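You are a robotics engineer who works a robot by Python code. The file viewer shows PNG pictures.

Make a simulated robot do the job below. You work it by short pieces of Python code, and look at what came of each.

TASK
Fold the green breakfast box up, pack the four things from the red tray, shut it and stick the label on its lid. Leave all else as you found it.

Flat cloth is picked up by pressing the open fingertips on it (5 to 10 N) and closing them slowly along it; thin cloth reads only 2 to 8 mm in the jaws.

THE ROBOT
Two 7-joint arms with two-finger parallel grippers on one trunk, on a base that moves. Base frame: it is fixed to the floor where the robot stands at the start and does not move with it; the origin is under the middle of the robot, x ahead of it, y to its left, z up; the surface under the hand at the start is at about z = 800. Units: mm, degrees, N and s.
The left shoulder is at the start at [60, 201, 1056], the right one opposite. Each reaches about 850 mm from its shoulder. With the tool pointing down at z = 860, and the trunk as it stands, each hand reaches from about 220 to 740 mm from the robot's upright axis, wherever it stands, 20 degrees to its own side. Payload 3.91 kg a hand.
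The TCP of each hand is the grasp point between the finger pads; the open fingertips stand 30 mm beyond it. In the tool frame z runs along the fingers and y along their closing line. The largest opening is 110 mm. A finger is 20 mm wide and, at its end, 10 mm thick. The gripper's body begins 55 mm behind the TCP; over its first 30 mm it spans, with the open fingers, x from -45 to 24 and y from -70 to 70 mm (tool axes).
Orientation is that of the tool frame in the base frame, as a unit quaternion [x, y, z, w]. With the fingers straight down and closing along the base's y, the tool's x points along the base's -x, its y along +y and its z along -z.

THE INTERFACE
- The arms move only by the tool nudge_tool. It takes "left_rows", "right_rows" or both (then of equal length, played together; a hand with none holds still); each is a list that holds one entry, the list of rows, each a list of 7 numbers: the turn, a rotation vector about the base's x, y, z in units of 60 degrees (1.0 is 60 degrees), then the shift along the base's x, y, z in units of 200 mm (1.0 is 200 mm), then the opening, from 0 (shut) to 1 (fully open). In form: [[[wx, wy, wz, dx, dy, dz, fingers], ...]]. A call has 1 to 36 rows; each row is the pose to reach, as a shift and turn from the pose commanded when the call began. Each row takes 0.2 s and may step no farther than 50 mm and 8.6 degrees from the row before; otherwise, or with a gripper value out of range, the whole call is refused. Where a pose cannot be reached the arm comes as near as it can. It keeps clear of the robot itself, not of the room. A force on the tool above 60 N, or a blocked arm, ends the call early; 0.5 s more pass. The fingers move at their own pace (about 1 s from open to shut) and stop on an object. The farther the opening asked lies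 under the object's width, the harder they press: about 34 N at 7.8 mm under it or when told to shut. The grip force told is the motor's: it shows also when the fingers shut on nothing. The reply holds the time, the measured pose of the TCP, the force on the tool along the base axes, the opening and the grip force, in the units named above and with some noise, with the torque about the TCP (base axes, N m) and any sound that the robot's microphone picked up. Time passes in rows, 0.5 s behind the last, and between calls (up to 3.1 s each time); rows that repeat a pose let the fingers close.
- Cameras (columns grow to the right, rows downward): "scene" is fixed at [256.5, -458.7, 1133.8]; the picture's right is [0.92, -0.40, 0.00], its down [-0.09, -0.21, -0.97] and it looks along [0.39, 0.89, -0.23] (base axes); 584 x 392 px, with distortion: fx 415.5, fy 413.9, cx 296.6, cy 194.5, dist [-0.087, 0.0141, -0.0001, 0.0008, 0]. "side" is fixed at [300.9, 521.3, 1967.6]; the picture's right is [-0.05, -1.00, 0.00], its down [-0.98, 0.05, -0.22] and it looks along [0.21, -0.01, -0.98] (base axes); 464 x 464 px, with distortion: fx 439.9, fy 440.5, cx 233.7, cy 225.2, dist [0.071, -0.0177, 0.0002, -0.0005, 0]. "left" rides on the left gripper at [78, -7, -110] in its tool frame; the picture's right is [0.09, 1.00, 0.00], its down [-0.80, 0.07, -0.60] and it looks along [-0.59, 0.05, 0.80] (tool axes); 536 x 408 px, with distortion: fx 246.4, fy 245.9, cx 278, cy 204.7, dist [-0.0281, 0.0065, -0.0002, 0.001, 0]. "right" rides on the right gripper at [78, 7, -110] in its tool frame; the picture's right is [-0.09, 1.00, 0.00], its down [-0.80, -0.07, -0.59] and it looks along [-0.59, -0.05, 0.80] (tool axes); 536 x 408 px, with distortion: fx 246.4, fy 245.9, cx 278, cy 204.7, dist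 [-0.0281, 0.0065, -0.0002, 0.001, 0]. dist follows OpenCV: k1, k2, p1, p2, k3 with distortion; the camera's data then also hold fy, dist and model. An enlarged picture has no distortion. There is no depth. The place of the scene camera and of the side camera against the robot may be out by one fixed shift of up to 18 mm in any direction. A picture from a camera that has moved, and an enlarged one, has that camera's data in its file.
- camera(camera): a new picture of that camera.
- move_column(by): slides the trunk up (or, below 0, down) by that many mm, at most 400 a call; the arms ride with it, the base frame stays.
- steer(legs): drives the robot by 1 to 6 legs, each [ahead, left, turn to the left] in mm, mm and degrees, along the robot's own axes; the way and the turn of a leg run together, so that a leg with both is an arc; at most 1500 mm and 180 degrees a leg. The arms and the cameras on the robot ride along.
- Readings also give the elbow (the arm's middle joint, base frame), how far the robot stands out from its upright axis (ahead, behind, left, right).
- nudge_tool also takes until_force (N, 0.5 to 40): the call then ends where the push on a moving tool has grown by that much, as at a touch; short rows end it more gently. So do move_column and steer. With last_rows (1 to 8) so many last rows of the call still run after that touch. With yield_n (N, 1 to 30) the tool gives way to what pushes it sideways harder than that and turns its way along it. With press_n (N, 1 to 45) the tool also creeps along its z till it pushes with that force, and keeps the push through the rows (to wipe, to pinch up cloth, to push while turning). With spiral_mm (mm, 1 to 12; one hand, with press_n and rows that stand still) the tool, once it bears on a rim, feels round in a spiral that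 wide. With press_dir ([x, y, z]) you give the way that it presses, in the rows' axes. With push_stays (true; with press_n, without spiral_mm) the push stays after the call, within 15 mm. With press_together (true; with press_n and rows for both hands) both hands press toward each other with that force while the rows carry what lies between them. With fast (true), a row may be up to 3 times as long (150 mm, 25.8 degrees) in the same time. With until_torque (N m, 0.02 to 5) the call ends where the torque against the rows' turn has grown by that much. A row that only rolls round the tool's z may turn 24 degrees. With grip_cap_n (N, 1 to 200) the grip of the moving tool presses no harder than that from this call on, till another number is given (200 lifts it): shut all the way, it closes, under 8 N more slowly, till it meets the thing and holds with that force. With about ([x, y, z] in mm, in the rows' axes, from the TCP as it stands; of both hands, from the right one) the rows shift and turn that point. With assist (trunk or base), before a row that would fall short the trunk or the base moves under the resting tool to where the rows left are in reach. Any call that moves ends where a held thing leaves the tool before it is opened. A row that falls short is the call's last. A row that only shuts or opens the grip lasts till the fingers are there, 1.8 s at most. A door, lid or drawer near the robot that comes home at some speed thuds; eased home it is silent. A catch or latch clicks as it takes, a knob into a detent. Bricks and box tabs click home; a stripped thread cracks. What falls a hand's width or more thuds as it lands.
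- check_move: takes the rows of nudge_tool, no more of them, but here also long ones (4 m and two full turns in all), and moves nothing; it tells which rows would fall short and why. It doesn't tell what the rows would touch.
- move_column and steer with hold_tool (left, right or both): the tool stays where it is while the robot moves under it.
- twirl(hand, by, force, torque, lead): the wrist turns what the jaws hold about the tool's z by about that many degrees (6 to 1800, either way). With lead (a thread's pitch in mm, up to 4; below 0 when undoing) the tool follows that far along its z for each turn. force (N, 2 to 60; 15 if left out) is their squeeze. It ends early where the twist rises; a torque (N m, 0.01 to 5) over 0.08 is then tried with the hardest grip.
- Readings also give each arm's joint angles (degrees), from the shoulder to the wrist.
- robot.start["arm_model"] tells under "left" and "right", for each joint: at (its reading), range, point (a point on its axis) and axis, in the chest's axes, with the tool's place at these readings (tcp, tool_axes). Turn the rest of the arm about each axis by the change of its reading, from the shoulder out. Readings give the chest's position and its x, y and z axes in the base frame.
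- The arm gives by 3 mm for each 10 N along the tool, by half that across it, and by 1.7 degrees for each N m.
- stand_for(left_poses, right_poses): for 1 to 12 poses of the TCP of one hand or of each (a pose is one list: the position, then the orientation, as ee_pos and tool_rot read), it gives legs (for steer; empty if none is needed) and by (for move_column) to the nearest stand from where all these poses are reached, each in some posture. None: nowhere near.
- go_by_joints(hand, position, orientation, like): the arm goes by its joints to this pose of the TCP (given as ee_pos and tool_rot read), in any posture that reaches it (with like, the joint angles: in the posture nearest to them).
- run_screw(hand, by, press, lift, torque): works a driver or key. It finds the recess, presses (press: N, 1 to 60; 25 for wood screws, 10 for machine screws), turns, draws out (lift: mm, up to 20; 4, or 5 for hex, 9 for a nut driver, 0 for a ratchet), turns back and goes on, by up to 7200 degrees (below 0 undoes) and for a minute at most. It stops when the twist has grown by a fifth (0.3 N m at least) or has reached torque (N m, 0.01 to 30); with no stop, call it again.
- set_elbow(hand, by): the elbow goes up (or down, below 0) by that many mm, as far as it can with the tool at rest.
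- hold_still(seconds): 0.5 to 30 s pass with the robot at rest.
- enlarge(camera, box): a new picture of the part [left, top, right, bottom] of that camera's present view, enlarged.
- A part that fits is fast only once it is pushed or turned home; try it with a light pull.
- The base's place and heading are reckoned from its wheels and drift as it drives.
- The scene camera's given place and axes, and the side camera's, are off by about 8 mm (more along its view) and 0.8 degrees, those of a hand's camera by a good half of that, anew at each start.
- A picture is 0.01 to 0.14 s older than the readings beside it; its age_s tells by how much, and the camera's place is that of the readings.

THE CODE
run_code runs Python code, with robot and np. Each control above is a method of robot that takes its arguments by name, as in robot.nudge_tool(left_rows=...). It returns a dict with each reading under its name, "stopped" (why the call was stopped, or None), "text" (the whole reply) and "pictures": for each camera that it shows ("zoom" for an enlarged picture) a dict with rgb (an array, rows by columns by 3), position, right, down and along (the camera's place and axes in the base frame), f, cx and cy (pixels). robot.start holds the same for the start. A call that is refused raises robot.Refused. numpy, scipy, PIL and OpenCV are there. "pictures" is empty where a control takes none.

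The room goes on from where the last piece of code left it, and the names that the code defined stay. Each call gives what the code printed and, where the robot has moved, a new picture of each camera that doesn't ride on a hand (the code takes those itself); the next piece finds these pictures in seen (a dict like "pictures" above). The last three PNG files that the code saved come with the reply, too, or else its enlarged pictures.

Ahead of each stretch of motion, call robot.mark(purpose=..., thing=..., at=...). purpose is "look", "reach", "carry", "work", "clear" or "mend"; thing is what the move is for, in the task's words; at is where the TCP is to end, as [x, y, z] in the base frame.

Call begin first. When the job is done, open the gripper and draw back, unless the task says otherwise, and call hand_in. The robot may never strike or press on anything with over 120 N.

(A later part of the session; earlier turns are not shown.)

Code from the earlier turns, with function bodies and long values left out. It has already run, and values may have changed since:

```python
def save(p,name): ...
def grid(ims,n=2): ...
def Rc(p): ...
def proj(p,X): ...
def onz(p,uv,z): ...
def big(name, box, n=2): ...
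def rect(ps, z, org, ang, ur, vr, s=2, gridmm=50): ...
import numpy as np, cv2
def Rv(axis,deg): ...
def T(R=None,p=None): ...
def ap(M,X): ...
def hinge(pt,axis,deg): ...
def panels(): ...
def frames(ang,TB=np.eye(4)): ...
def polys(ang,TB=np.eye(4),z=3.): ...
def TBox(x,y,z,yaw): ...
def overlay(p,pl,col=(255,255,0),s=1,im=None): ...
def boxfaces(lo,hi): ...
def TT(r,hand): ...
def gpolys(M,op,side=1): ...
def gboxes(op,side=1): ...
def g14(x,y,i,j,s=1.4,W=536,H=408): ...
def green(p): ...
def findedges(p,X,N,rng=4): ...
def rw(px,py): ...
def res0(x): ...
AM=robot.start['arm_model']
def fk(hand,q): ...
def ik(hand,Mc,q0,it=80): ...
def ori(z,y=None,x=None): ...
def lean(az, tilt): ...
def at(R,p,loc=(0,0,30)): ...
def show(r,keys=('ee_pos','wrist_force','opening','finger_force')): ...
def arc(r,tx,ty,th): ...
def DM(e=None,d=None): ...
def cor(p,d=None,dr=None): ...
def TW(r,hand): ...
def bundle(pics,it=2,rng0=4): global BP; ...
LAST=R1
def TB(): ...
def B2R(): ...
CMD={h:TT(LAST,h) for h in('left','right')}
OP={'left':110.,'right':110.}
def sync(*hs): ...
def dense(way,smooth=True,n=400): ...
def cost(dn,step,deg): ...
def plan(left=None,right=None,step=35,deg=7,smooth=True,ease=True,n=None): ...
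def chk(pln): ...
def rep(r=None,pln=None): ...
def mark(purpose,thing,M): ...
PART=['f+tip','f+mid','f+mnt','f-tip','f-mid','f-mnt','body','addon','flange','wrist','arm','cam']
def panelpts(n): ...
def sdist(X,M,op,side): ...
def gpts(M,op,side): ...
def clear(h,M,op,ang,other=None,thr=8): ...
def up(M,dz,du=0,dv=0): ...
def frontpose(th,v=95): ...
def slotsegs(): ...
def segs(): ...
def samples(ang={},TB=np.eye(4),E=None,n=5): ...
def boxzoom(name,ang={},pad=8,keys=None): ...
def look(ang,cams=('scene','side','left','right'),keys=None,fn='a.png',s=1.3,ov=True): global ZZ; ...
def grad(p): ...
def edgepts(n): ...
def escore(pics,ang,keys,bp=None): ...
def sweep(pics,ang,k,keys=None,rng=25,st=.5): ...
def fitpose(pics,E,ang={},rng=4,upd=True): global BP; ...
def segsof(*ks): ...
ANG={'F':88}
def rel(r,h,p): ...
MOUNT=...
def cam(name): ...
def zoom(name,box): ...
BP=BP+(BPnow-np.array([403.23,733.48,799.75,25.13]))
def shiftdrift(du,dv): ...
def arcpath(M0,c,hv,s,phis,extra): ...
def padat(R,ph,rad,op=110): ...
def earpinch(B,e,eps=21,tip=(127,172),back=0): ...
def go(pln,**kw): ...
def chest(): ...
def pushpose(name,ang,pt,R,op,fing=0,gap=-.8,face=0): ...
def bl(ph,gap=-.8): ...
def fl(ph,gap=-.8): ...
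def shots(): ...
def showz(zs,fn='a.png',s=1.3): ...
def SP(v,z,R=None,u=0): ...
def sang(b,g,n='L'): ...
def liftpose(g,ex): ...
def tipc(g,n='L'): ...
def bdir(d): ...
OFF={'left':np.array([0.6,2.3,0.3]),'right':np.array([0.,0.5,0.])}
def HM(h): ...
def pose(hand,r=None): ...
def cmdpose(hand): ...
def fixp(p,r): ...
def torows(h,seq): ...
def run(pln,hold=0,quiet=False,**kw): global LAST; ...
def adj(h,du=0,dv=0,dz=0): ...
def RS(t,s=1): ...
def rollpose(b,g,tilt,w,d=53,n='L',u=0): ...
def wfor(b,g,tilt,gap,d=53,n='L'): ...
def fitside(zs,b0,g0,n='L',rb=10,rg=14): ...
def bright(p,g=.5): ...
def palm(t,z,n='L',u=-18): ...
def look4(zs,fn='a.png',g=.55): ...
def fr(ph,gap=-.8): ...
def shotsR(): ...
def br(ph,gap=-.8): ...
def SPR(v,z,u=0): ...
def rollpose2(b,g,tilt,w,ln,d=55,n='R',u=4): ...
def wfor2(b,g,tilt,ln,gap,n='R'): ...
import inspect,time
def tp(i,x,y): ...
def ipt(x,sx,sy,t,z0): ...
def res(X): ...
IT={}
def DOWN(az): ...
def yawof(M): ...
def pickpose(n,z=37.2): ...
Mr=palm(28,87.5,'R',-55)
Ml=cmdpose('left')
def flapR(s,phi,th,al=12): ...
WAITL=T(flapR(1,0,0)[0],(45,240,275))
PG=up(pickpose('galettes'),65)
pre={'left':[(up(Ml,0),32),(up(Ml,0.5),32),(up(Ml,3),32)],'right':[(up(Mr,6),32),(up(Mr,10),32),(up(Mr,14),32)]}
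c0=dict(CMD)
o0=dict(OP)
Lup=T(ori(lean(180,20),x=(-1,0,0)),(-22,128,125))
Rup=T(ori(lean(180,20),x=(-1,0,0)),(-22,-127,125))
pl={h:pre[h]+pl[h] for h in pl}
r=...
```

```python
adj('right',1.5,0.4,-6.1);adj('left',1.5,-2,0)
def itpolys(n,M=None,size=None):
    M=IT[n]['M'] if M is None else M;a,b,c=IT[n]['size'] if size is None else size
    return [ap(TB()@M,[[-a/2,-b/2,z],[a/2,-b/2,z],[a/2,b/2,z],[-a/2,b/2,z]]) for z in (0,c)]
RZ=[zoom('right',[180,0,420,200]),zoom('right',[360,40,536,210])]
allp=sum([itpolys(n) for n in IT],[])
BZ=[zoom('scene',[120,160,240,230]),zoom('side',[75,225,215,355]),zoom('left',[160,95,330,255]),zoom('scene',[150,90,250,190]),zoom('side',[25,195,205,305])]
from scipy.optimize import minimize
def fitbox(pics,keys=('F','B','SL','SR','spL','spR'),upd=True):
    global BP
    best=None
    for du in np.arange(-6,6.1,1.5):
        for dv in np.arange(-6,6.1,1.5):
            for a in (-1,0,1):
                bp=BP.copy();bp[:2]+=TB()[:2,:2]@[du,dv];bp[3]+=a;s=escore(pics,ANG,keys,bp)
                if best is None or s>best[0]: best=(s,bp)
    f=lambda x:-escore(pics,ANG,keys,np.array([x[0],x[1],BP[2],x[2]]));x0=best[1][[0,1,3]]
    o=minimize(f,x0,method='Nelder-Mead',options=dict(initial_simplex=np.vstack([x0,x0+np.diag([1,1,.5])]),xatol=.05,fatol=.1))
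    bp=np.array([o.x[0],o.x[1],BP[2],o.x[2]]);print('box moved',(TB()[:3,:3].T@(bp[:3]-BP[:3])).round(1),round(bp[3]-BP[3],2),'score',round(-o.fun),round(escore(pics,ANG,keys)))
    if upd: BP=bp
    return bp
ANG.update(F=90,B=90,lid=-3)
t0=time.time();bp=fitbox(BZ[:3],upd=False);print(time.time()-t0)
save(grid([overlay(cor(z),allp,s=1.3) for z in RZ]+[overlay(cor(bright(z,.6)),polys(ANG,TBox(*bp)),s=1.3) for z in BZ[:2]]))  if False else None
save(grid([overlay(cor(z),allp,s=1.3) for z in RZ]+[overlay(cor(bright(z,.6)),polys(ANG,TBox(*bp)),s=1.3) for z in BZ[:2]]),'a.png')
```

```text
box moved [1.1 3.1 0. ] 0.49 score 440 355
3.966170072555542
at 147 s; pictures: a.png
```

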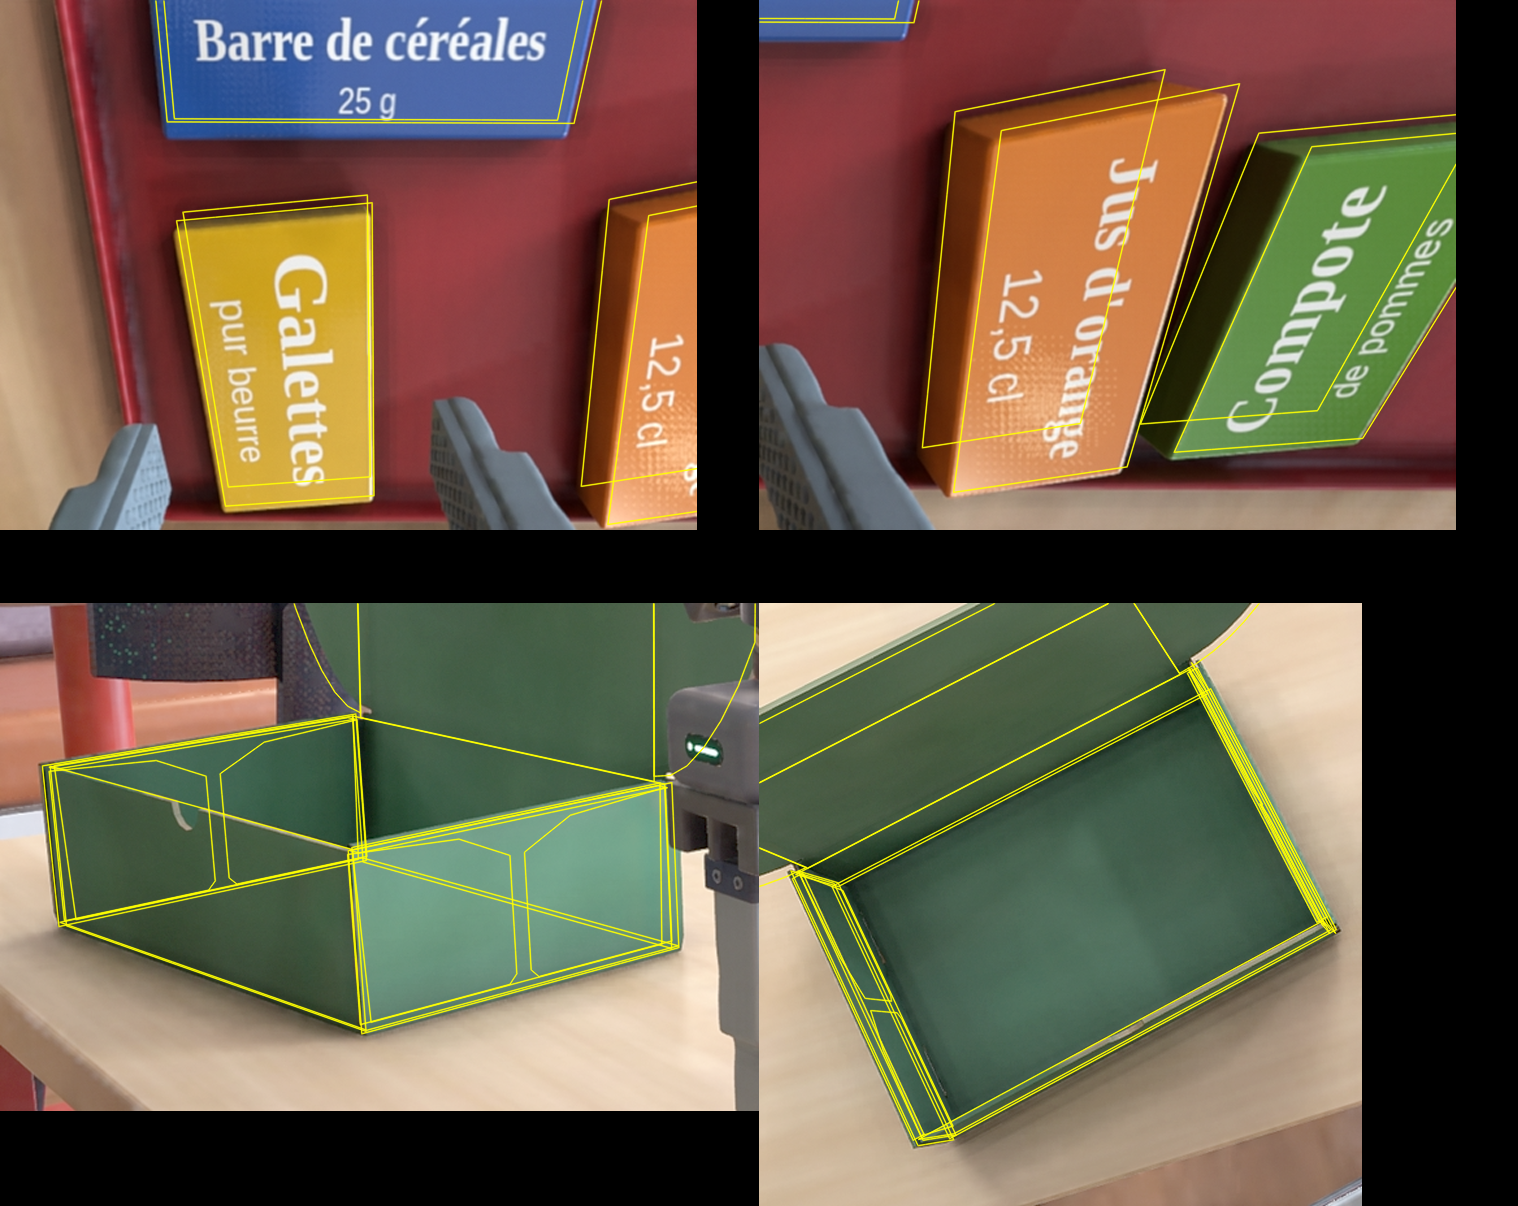

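```python
ITW={n:TB()@IT[n]['M'] for n in IT}   # true-frame places
old=TB();BP=bp.copy();BP[:2]-=TB()[:2,:2]@[0.3,0.8];BP[3]-=.15
def relit():
    for n in IT: IT[n]['M']=np.linalg.inv(TB())@ITW[n]
relit()
def tp2(i,x,y,w=696.8,h=603.2): return ((x-(i%2)*759.2+.5)/1.3-.5,(y-(i//2)*h+.5)/1.3-.5)
O2={'galettes':[(0,175,232,-1,1),(0,370,212,1,1),(0,374,501,1,-1),(0,224,512,-1,-1)],'barre':[(0,163,138,-1,-1),(0,568,137,1,-1)],
'jus':[(1,997,143,-1,1),(1,1227,94,1,1),(1,1122,473,1,-1),(1,951,497,-1,-1)],'compote':[(1,1310,155,-1,1),(1,1172,460,-1,-1),(1,1361,444,1,-1)]}
QR=[cor(z) for z in RZ]
for n,ob in O2.items():
    a,b,c=IT[n]['size']
    for i,x,y,sx,sy in ob:
        X=ap(ITW[n],[sx*a/2,sy*b/2,c]);Y=onz(QR[i],tp2(i,x,y),X[2])[0];print(n,sx,sy,(TB()[:3,:3].T@(Y-X)).round(1))
# where the finger tips are seen
p=cor(RZ[0]);Mt=DM()@TT(LAST,'right');w=LAST['right_opening']
for y in (-w/2,w/2):
    print(((proj(p,ap(Mt,[[10,y,30],[-10,y,30]]))+.5)*1.3-.5).round(0))
print({n:(IT[n]['M'][:3,3].round(1),round(yawof(IT[n]['M']),1)) for n in IT})
```

```text
galettes -1 1 [-1.2 -2.7  0. ]
galettes 1 1 [-0.8 -2.3  0. ]
galettes 1 -1 [-0.1 -2.5  0. ]
galettes -1 -1 [-1.1 -2.6  0. ]
barre -1 -1 [-2.1 -3.2  0. ]
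barre 1 -1 [-1.3 -2.8  0. ]
jus -1 1 [-0.6 -2.5  0. ]
jus 1 1 [-2.  -1.6  0. ]
jus 1 -1 [-0.9 -2.2  0. ]
jus -1 -1 [-0.5 -1.8  0. ]
compote -1 1 [ 0.3 -2.   0. ]
compote -1 -1 [ 0.1 -3.   0. ]
compote 1 -1 [ 0.4 -2.2  0. ]
[[157. 411.]
 [172. 481.]]
[[433. 388.]
 [429. 461.]]
{'compote': (array([  67.1, -517. ,    4.2]), np.float64(-7.2)), 'jus': (array([  -6.2, -500.9,    4.2]), np.float64(-1.6)), 'barre': (array([ -91.6, -402. ,    4.2]), np.float64(-12.4)), 'galettes': (array([-129.9, -478. ,    4.2]), np.float64(-7.6))}
at 147 s; pictures: none, as the robot has not moved
```

```python
def pick2(n): return up(pickpose(n),0,-1.9,-4.5)
G=pick2('galettes');mark('reach','galettes',G)
pl=plan(right=[(up(G,25),64),(G,64)],step=25)
pl['right']+=[(G,64),(G,0)]
r=go(pl,grip_cap_n=10)
save(cam('right'),'a.png')
```

```text
t 149.4 stopped: None
  left tcp [ 47.8 234.8 274.5] F [-0.58 -0.06  0.9 ] Tq [-0.    0.07 -0.01] op 25.9 grip 0.1 
  right tcp [-133.2 -483.5   38.8] F [ 0.73  0.87 -0.1 ] Tq [0.03 0.06 0.01] op 54.5 grip 6.6 err [-1.5 -0.9  1.6] 0.4deg
  # right joints allow a turn about the tool's z of: [170.0, -260.0]
at 149 s; pictures: scene, side, a.png
```

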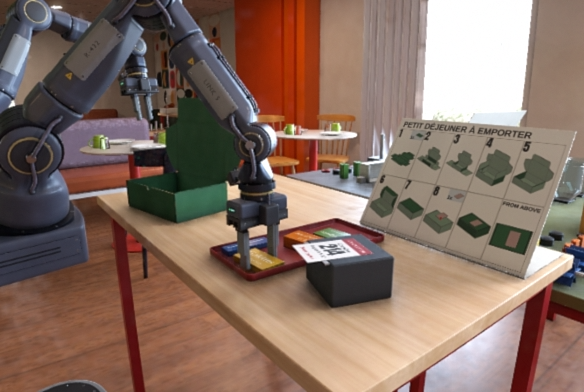

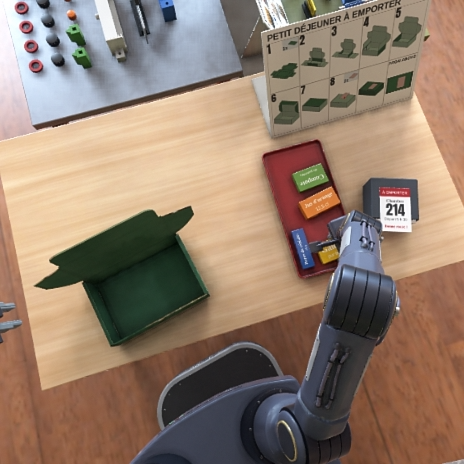

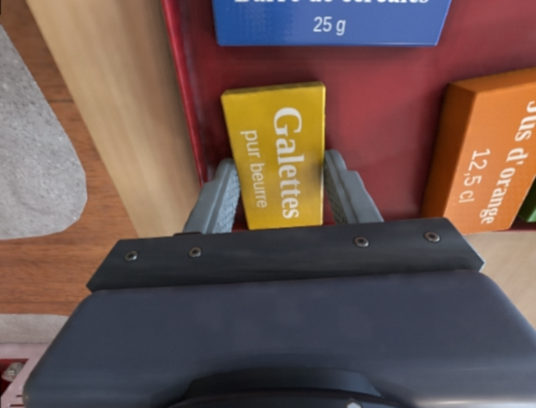

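```python
def chkclear(pl,thr=4,skip=0):
    for h in pl:
        for i,(M,o) in enumerate(pl[h]):
            oo=o if o>0 else LAST[h+'_opening'];c=clear(h,M,oo,ANG,thr=thr)
            if c and i>=skip: print(h,i,M[:3,3].round(0),c)
def carry(PL,az0,az1,hi=140):
    M=cmdpose('right');p=M[:3,3];q=PL[:3,3]
    mid=np.array([min(p[0],q[0],0)*.5-25,-250,hi]);
    return [up(M,45),T(DOWN(az0+(az1-az0)*.15),(p[0]-3,p[1]+25,hi-25)),T(DOWN(az0+(az1-az0)*.6),mid),T(DOWN(az1),(q[0]-6,q[1]-22 if q[1]>-40 else q[1]-12,hi-8)),up(PL,62),PL]
PL=T(DOWN(180),(24,69,37.0))
pl=plan(right=carry(PL,82.4,180),step=42,deg=8);print(len(pl['right']));chkclear(pl)
print([tuple(M[:3,3].round(0)) for M,o in pl['right']])
mark('carry','galettes',PL);r=go(pl)
look4([cam('right'),zoom('side',[60,215,220,360])])
```

```text
20
[(np.float64(-132.0), np.float64(-483.0), np.float64(58.0)), (np.float64(-132.0), np.float64(-481.0), np.float64(92.0)), (np.float64(-134.0), np.float64(-466.0), np.float64(110.0)), (np.float64(-134.0), np.float64(-444.0), np.float64(119.0)), (np.float64(-130.0), np.float64(-412.0), np.float64(127.0)), (np.float64(-123.0), np.float64(-376.0), np.float64(132.0)), (np.float64(-113.0), np.float64(-337.0), np.float64(136.0)), (np.float64(-103.0), np.float64(-297.0), np.float64(139.0)), (np.float64(-93.0), np.float64(-258.0), np.float64(140.0)), (np.float64(-82.0), np.float64(-218.0), np.float64(140.0)), (np.float64(-69.0), np.float64(-180.0), np.float64(140.0)), (np.float64(-54.0), np.float64(-141.0), np.float64(139.0)), (np.float64(-39.0), np.float64(-103.0), np.float64(139.0)), (np.float64(-24.0), np.float64(-66.0), np.float64(138.0)), (np.float64(-9.0), np.float64(-28.0), np.float64(137.0)), (np.float64(6.0), np.float64(10.0), np.float64(135.0)), (np.float64(19.0), np.float64(49.0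), np.float64(131.0)), (np.float64(24.0), np.float64(69.0), np.float64(98.0)), (np.float64(24.0), np.float64(69.0), np.float64(57.0)), (np.float64(24.0), np.float64(69.0), np.float64(37.0))]
t 153.9 stopped: None
  left tcp [ 48.7 237.2 272.9] F [ 0.27  0.1  -0.4 ] Tq [ 0.02 -0.01  0.01] op 25.9 grip 0.1 
  right tcp [24.5 69.8 37.8] F [ 0.08  0.41 -1.  ] Tq [0.02 0.   0.01] op 54.5 grip 7.1 err [0.5 0.8 0.8] 0.2deg
  # right joints allow a turn about the tool's z of: [170.0, -240.0]
at 154 s; pictures: scene, side, a.png
```

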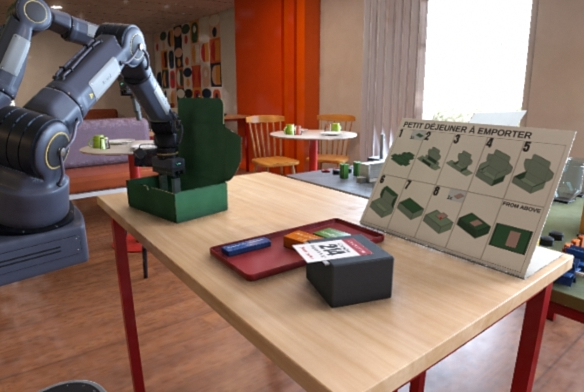

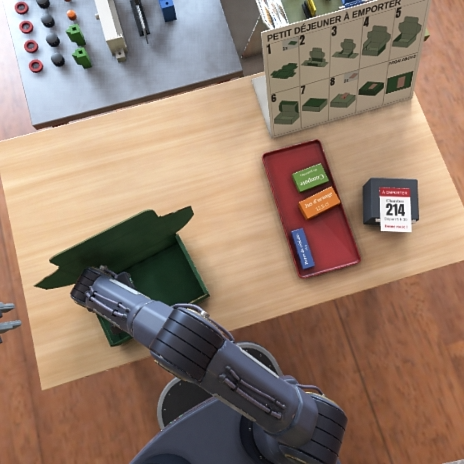

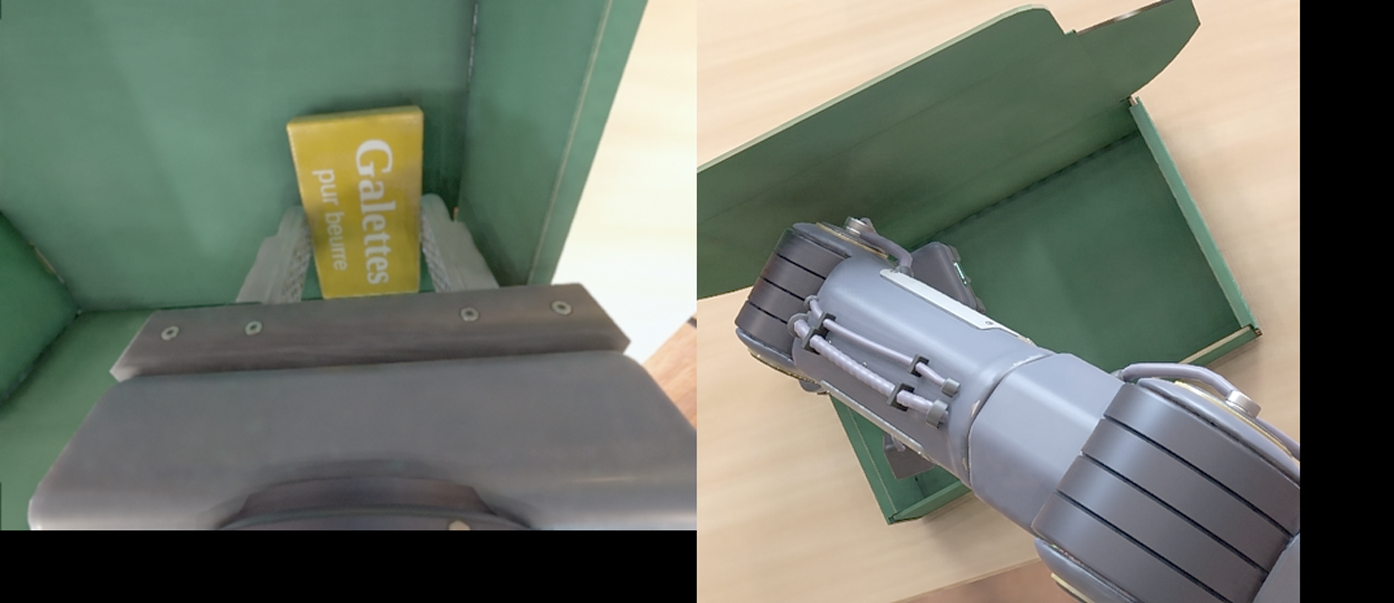

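```python
def release(op,h='right',n=2):
    M=cmdpose(h);return run({h:[(M,op)]*n},quiet=True)
def back(PRE,az0,az1,op,hi=135):
    M=cmdpose('right');p=M[:3,3];q=PRE[:3,3];o=OP['right']
    return [(up(M,62),o),(T(DOWN(az0),(p[0]-6,p[1]-20,hi-5)),o),(T(DOWN(az0+(az1-az0)*.5),(min(p[0],q[0],0)*.5-25,-250,hi)),(o+op)/2),(PRE,op)]
mark('clear','galettes',cmdpose('right'));r=release(61.5);print(r['right_opening'],r['stopped'])
PB=up(pick2('barre'),50,0,2)
pl=plan(right=back(PB,180,167.6,40),step=42,deg=8);chkclear(pl)
mark('reach','cereal bar',PB);r=go(pl)
RZ=[zoom('right',[170,40,400,240]),cam('right')]
relit();allp=sum([itpolys(n) for n in ('barre','jus','compote')],[])
save(grid([overlay(cor(z),allp,s=1.3) for z in RZ]),'a.png')
```

```text
61.5 None
t 159.6 stopped: None
  left tcp [ 48.2 235.4 274. ] F [ 1.04 -0.37 -0.3 ] Tq [-0.01 -0.    0.01] op 25.9 grip 0.0 
  right tcp [ -93.7 -406.    88. ] F [-0.75 -0.2   0.8 ] Tq [0.04 0.01 0.03] op 40.2 grip 0.0 err [-0.3 -1.5  0.8] 0.5deg
  # right joints allow a turn about the tool's z of: [240.0, -180.0]
at 160 s; pictures: scene, side, a.png
```

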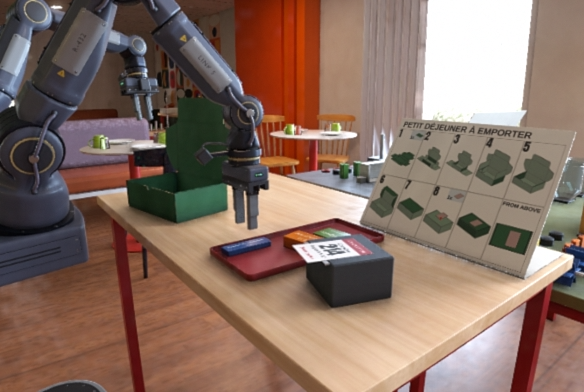

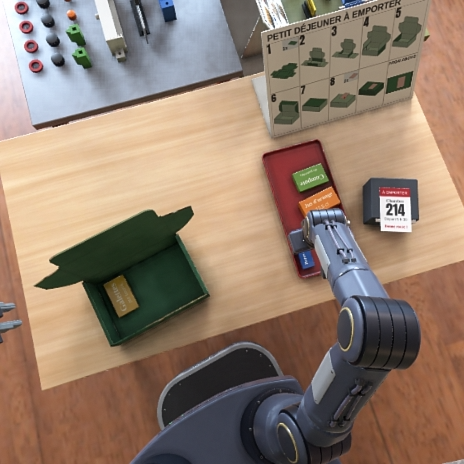

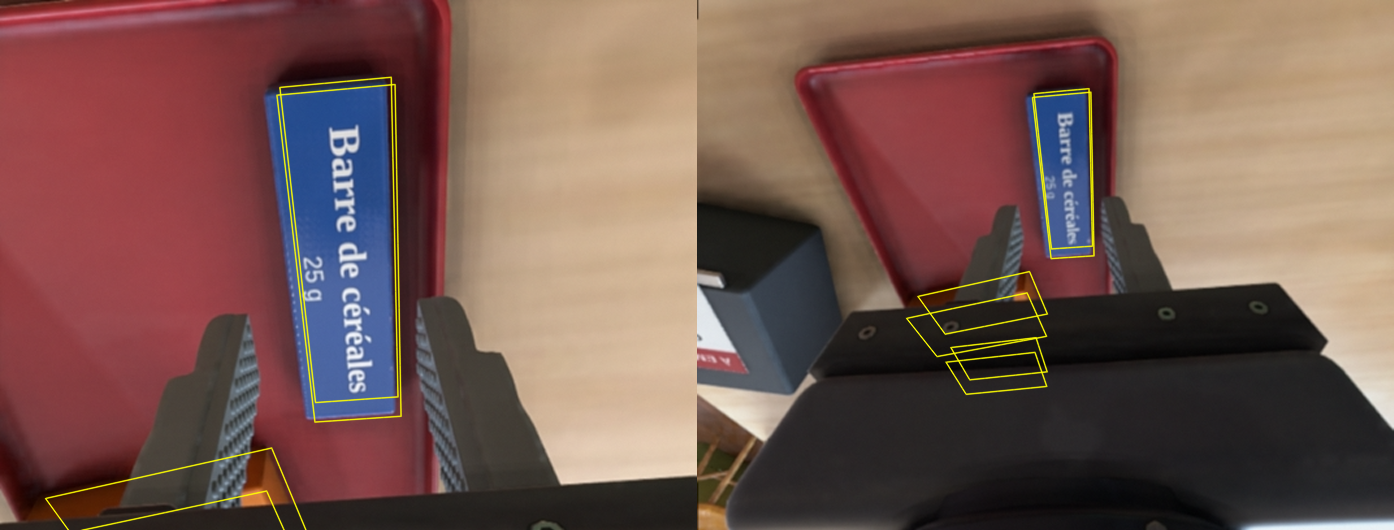

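```python
z1=zoom('right',[270,30,350,110]);z2=zoom('right',[280,100,350,170]);z3=zoom('scene',[205,238,250,272])
Mb=ITW['barre'];yaw=np.degrees(np.arctan2(Mb[1,0],Mb[0,0]))
ims=[rect([cor(bright(RZ[0],.6))],z,Mb[:2,3],yaw,(-80,20),(-25,45),5,10) for z in (816.2,803.7)]
look4([z1,z2,z3],g=.6);save(np.hstack(ims),'b.png')
```

```text
at 160 s; pictures: a.png, b.png
```

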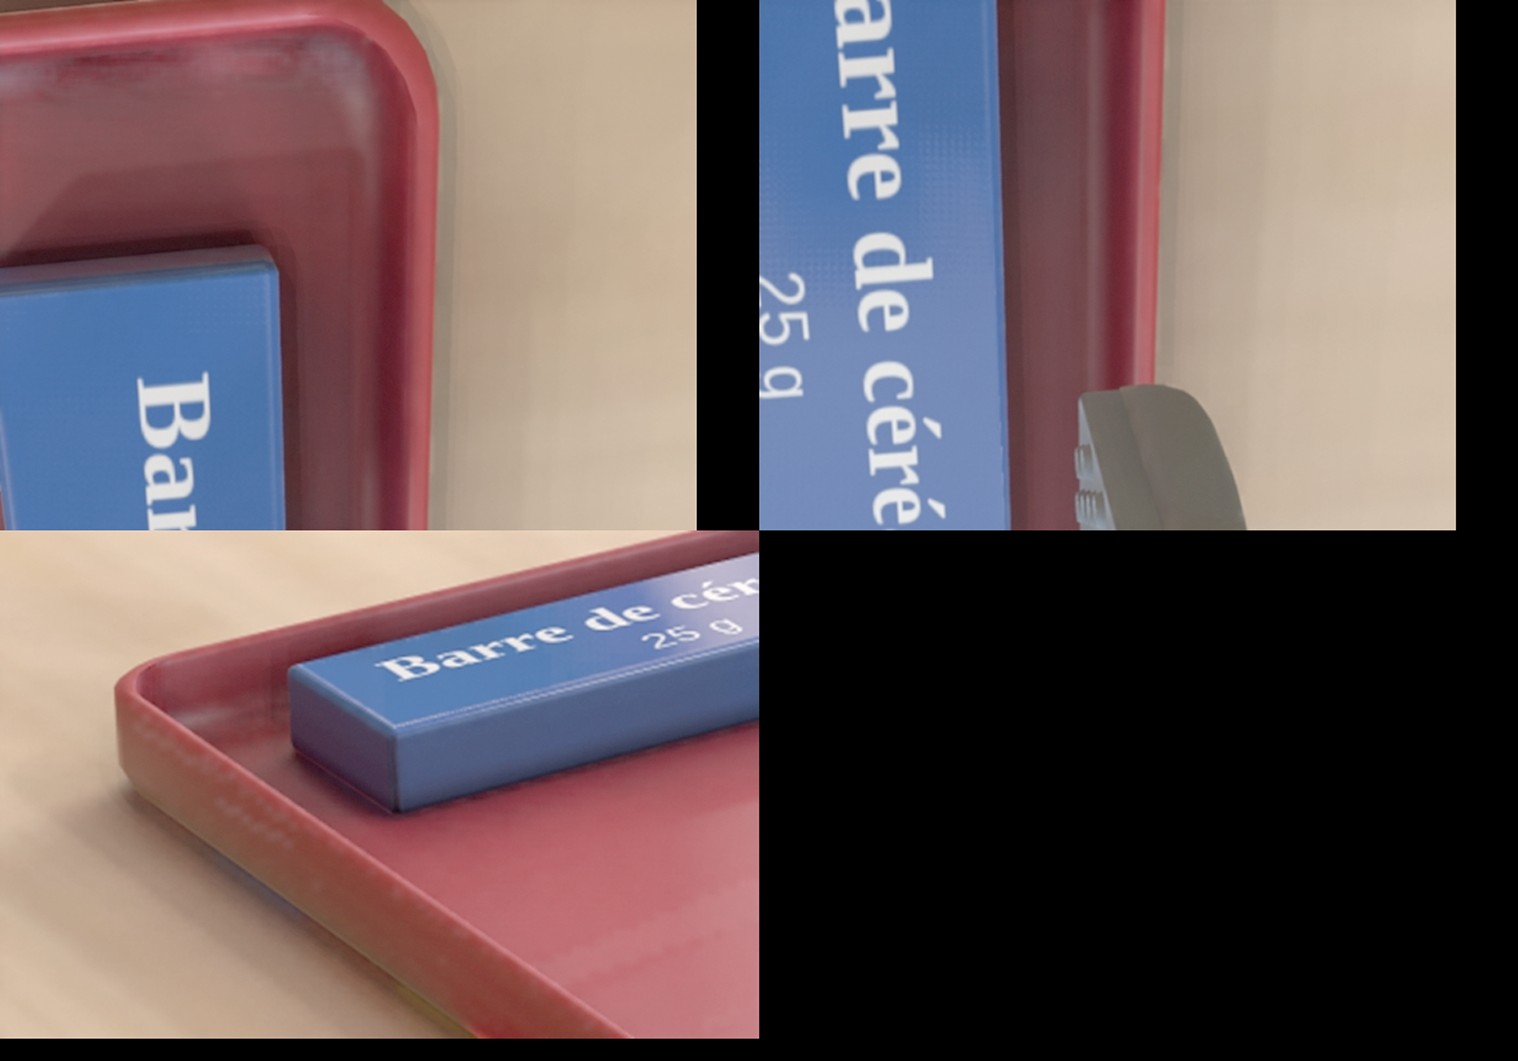

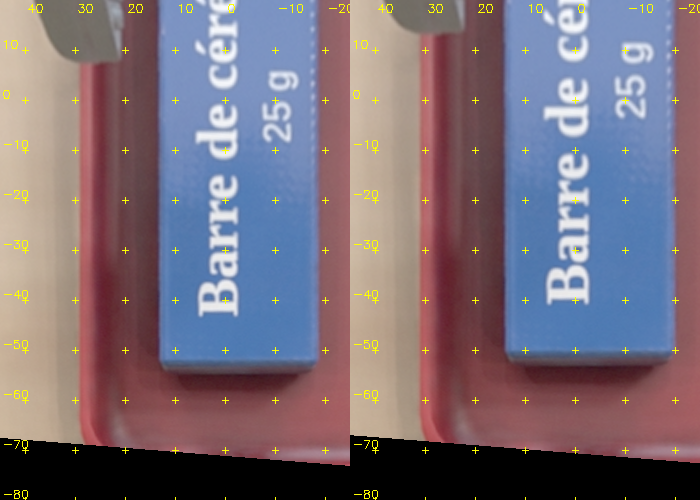

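```python
G=pickpose('barre',38.2);G[:2,3]=ap(IT['barre']['M'],[0,-4.3,0])[:2]-np.array(OFF['right'][:2]);print(G[:3,3].round(1))
mark('reach','cereal bar',G)
r=go(plan(right=[(up(G,18),37.5)],step=20))
e=pose('right')[:2,3]-G[:2,3];print(e)
G2=G.copy();G2[:2,3]-=np.clip(e,-1.5,1.5)*.7
r=go({'right':[(up(G2,12),37.5),(up(G2,6),37.5),(G2,37.5)]},until_force=5)
if not r['stopped']: r=run({'right':[(G2,0)]})
save(zoom('right',[170,40,400,240]),'a.png')
```

```text
[ -93.6 -409.    38.2]
t 160.7 stopped: None
  left tcp [ 48.1 235.4 274. ] F [ 0.17 -1.07 -0.1 ] Tq [-0.02  0.02  0.01] op 25.9 grip 0.0 
  right tcp [ -94.9 -409.7   56.5] F [-0.33  0.48 -0.2 ] Tq [-0.02  0.03  0.  ] op 40.4 grip 0.1 err [-1.3 -0.6  0.3] 0.3deg
  # right joints allow a turn about the tool's z of: [240.0, -190.0]
[-1.26733634 -0.61699199]
t 162.0 stopped: stopped in row 3 (right hand): the force on the tool changed by as much as was asked; the commanded pose now lies on the row's line, as far along as the tool got
  left tcp [ 48.2 235.4 274. ] F [0.08 0.18 0.  ] Tq [-0.    0.01 -0.02] op 25.9 grip 0.2 
  right tcp [ -94.  -409.1   48.1] F [0.57 0.51 0.6 ] Tq [-0.02 -0.   -0.04] op 37.3 grip 0.1 err [-1.3 -0.4  9.9] 0.3deg
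  # right joints allow a turn about the tool's z of: [240.0, -190.0]
  # stopped in row 3 (right hand): the force on the tool changed by as much as was asked; the commanded pose now lies on the row's line, as far along as the tool got
at 162 s; pictures: scene, side, a.png
```

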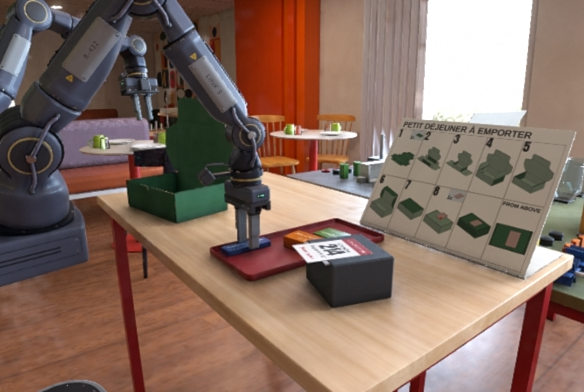

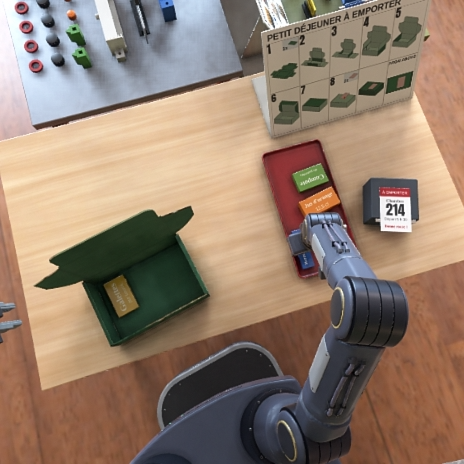

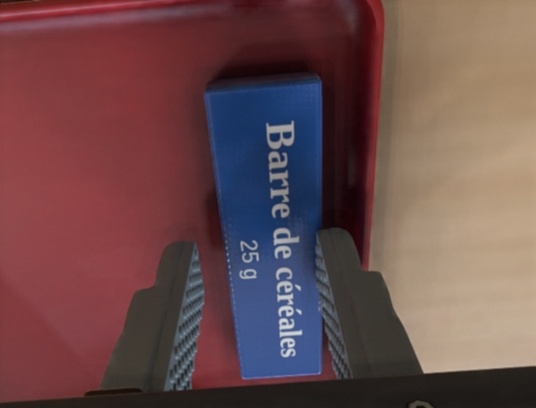

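```python
z1=zoom('right',[285,125,345,175])
ims=[rect([cor(bright(z1,.6))],816.7,Mb[:2,3],yaw,(-30,10),(0,35),14,5)]
look4([z1],g=.6);save(np.hstack(ims),'b.png');print(LAST['text'][:600])
```

```text
time_s: 162.0
left_ee_pos: [357.1, 957.0, 1073.8]
left_tool_rot: [0.539, 0.835, -0.06, 0.091]
left_wrist_force: [0.0, 0.2, 0.0]
left_ft_torque: [-0.01, 0.01, -0.02]
left_opening: 25.9
left_finger_force: 0.2
left_joint angles: [-16.9, 30.2, -24.7, 72.9, 4.7, 78.7, -96.0]
left_elbow: [67.4, 855.9, 1342.2]
right_ee_pos: [498.3, 312.9, 847.6]
right_tool_rot: [-0.11, 0.994, 0.001, 0.0]
right_wrist_force: [0.3, 0.7, 0.6]
right_ft_torque: [-0.02, -0.01, -0.04]
right_opening: 37.3
right_finger_force: 0.1
right_joint angles: [13.9, 30.9, -23.1, 105.5, -8.7, 34.8, -14.4]
right_elbow: [319.0, 316.2, 1307
at 162 s; pictures: a.png, b.png
```

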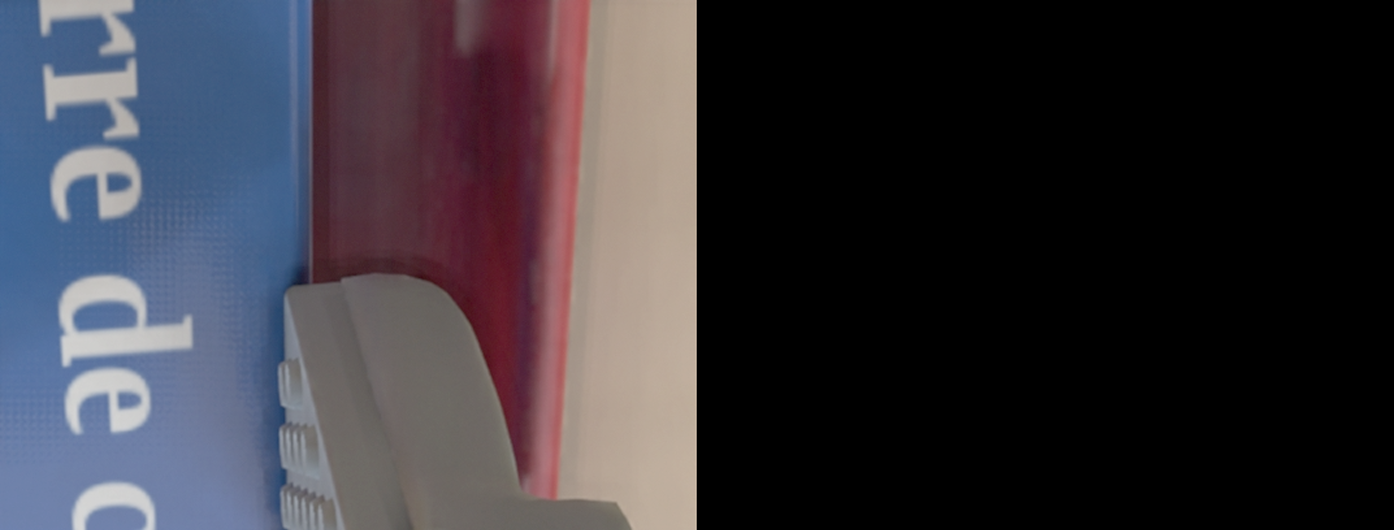

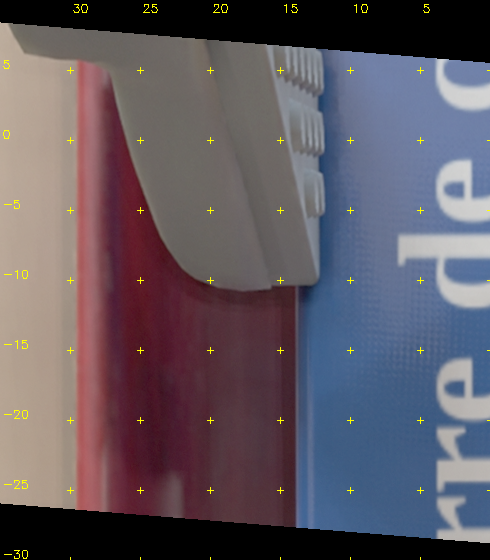

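```python
Mt=DM()@TT(LAST,'right');w=LAST['right_opening']
print(ap(np.linalg.inv(Mb)@Mt,[[10,w/2,30],[10,-w/2,30],[0,0,30]]).round(1))
ey=IT['barre']['M'][:3,1];M=cmdpose('right');G3=M.copy();G3[:3,:3]=G[:3,:3];G3[:3,3]+=3.2*ey;G3[2,3]=38.6
r=go({'right':[(up(G3,10.5),37.5),(up(G3,10),37.5),(up(G3,5),37.5),(G3,37.5)]},until_force=6)
if not r['stopped']: r=run({'right':[(G3,0)]})
save(bright(zoom('right',[170,40,400,240]),.7),'a.png')
```

```text
[[-10.5  14.3  14. ]
 [-10.3 -23.   13.9]
 [ -0.4  -4.3  13.9]]
t 163.3 stopped: stopped in row 4 (right hand): the force on the tool changed by as much as was asked; the commanded pose now lies on the row's line, as far along as the tool got
  left tcp [ 48.2 235.4 274. ] F [-0.16 -0.59 -0.2 ] Tq [-0.    0.01  0.  ] op 25.9 grip 0.2 
  right tcp [ -92.8 -406.6   46.7] F [ 0.64 -0.29  1.1 ] Tq [0.02 0.   0.  ] op 37.3 grip 0.1 err [ 0.6 -0.6  8.1] 0.2deg
  # right joints allow a turn about the tool's z of: [240.0, -190.0]
  # stopped in row 4 (right hand): the force on the tool changed by as much as was asked; the commanded pose now lies on the row's line, as far along as the tool got
at 163 s; pictures: scene, side, a.png
```

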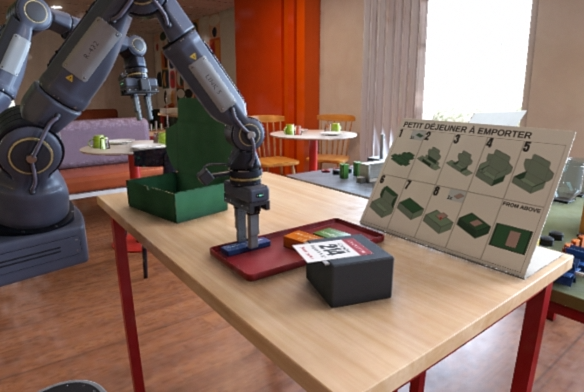

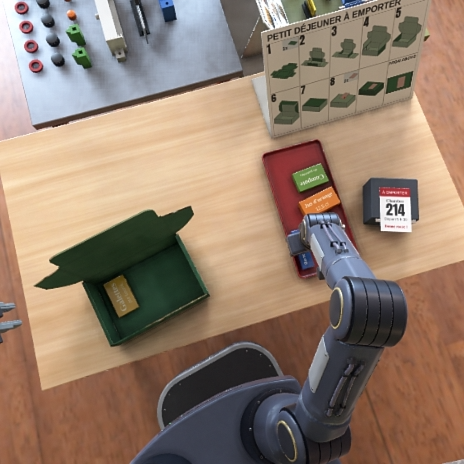

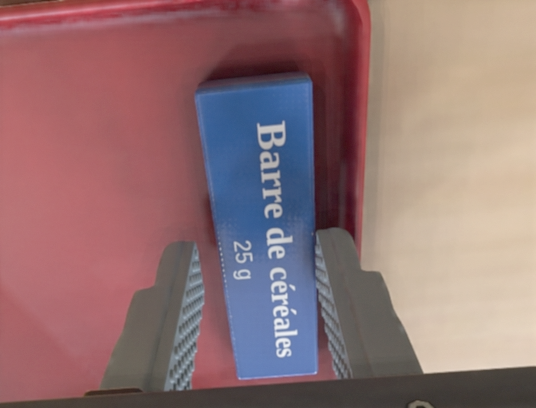

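```python
z1=zoom('right',[285,125,345,175]);z2=zoom('scene',[228,232,272,262]);z3=zoom('right',[290,150,340,205])
ims=[rect([cor(bright(z1,.6))],816.7,Mb[:2,3],yaw,(-30,10),(0,35),14,5)]
look4([z1,z2,z3],g=.6);save(np.hstack(ims),'b.png')
Mt=DM()@TT(LAST,'right');w=LAST['right_opening']
print(ap(np.linalg.inv(Mb)@Mt,[[10,w/2,30],[10,-w/2,30],[0,0,30]]).round(1))
print(((proj(cor(z1),ap(Mt,[[10,w/2,30],[10,w/2+10,30]]))+.5)*1.3).round(0), MOUNT)
```

```text
[[ -9.8  17.   12.6]
 [ -9.8 -20.3  12.5]
 [  0.2  -1.6  12.5]]
[[324. 283.]
 [492. 269.]] {'left': (array([  78.,   -7., -110.]), array([[ 0.088,  0.996,  0.   ],
       [-0.802,  0.071, -0.593],
       [-0.591,  0.052,  0.805]])), 'right': (array([  78.,    7., -110.]), array([[-0.088,  0.996,  0.   ],
       [-0.802, -0.071, -0.593],
       [-0.591, -0.052,  0.805]]))}
at 163 s; pictures: a.png, b.png
```

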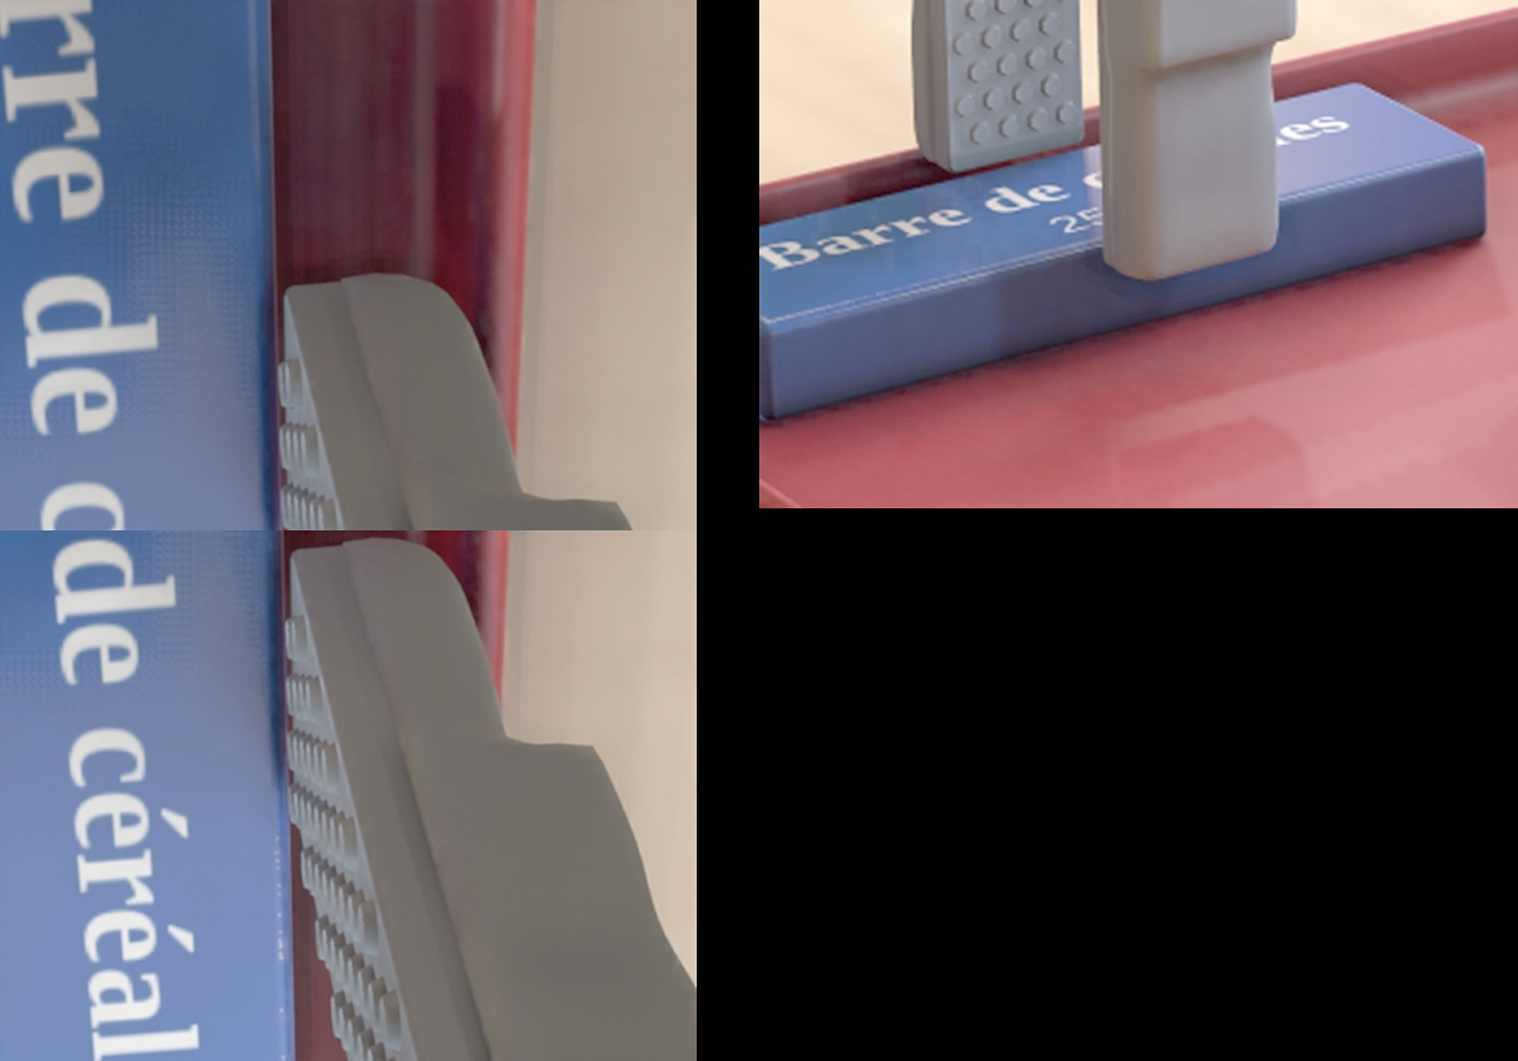

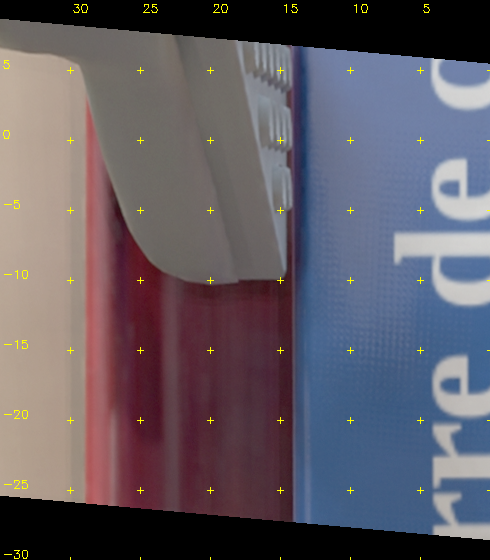

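```python
z4=zoom('right',[235,135,345,195])
ims=[rect([cor(bright(z4,.6))],Mt[2,3]-30,Mb[:2,3],yaw,(-25,15),(-40,35),14,5)]
save(np.hstack(ims),'b.png')
```

```text
at 163 s; pictures: b.png
```

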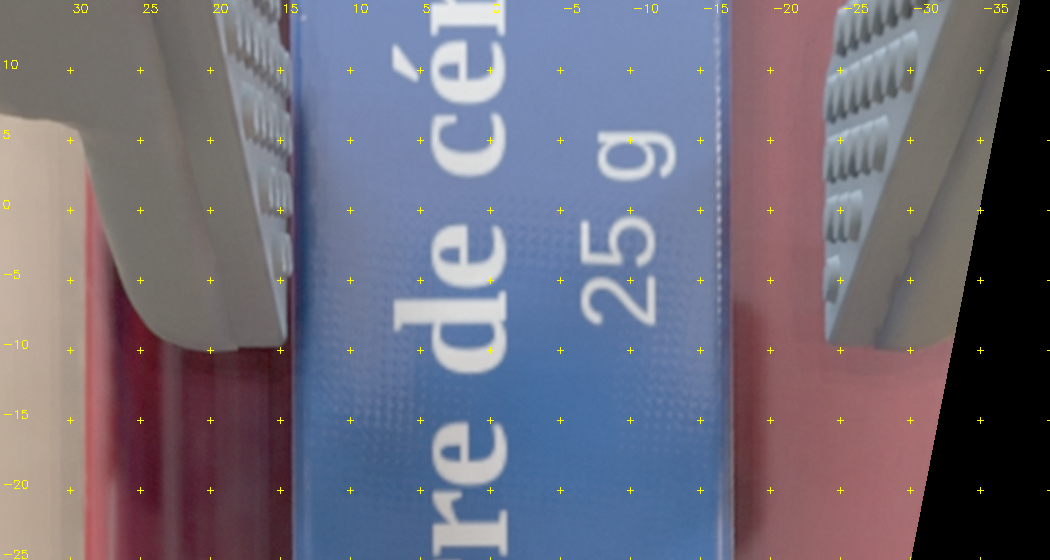

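```python
for p in (z4,RZ[0],cam('right')):
    Mt_=TT(LAST,'right');print(ap(np.linalg.inv(Mt_),p['position']).round(1),(Rc(p)@Mt_[:3,:3]).round(3).tolist(),p['f'],p['cx'],p['cy'])
p=cam('right');print(proj(cor(p),ap(Mt,[[10,w/2,30],[10,-w/2,30]])).round(1))
save(cv2.resize(bright(p,.6)['rgb'][130:200,230:340],None,fx=10,fy=10,interpolation=cv2.INTER_CUBIC),'a.png')
```

```text
[  78.5    4.  -110. ] [[-0.09, 0.996, 0.0], [-0.8, -0.072, -0.596], [-0.593, -0.054, 0.803]] 1196.3 209.5 397.7
[  80.5    4.1 -150.7] [[-0.081, 0.997, 0.001], [-0.798, -0.064, -0.599], [-0.597, -0.05, 0.801]] 494.7 254.0 336.7
[  78.5    4.  -110. ] [[-0.09, 0.996, 0.0], [-0.8, -0.072, -0.596], [-0.593, -0.054, 0.803]] 246.4 278.0 204.7
[[312.7 151.5]
 [254.4 156.3]]
at 163 s; pictures: a.png
```

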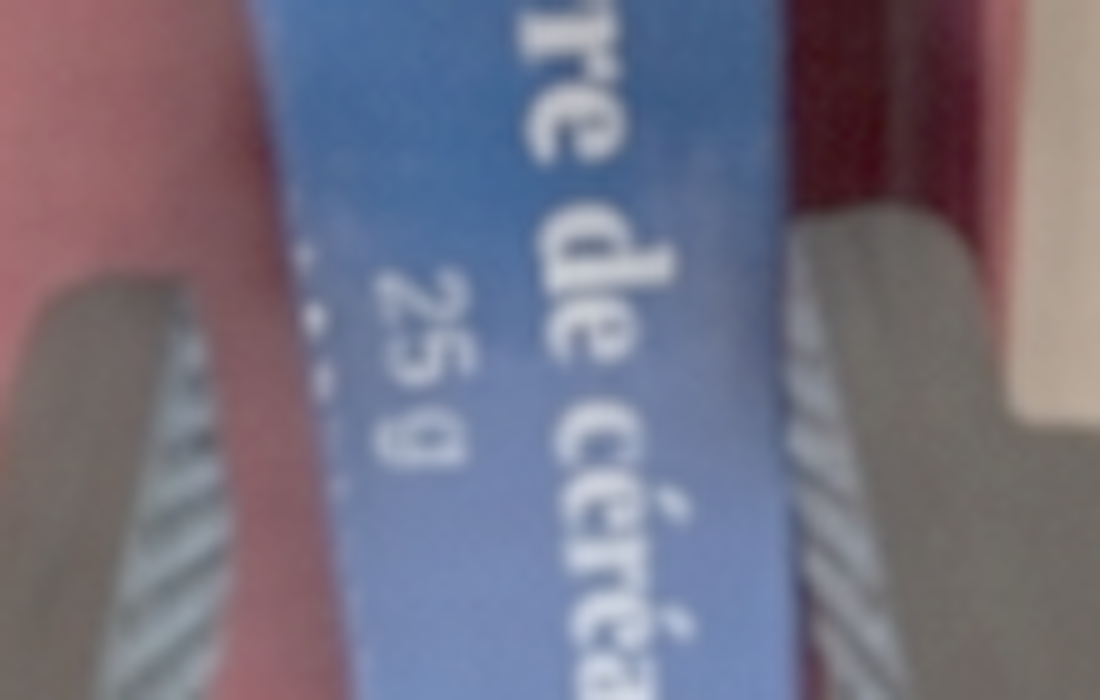

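```python
mark('mend','cereal bar',G3)
M=cmdpose('right');G4=M.copy();G4[:3,3]+=1.3*ey;G4[2,3]=38.6
r=go({'right':[(up(M,2.5),37.5),(up(G4,10.5),37.5),(up(G4,5),37.5),(G4,37.5)]},until_force=6)
if not r['stopped']:
    mark('reach','cereal bar',G4);r=run({'right':[(G4,0)]})
save(bright(zoom('right',[220,70,370,220]),.7),'a.png')
```

```text
t 164.5 stopped: None
  left tcp [ 48.2 235.4 274. ] F [-0.67 -0.02 -0.1 ] Tq [-0.01 -0.02  0.02] op 25.9 grip 0.1 
  right tcp [ -93.8 -405.1   38.7] F [1.02 0.3  0.6 ] Tq [-0.    0.02 -0.01] op 37.3 grip 0.0 err [-1.4  0.2  0.1] 0.0deg
  # right joints allow a turn about the tool's z of: [240.0, -190.0]
t 165.4 stopped: None
  left tcp [ 48.2 235.3 273.9] F [ 0.25  0.54 -0.1 ] Tq [-0.01 -0.02  0.02] op 25.9 grip 0.1 
  right tcp [ -94.1 -405.1   39. ] F [ 0.01 -0.22  0.  ] Tq [-0.01  0.02  0.03] op 31.5 grip 9.0 err [-1.6  0.2  0.4] 0.2deg
  # right joints allow a turn about the tool's z of: [240.0, -190.0]
at 165 s; pictures: scene, side, a.png
```

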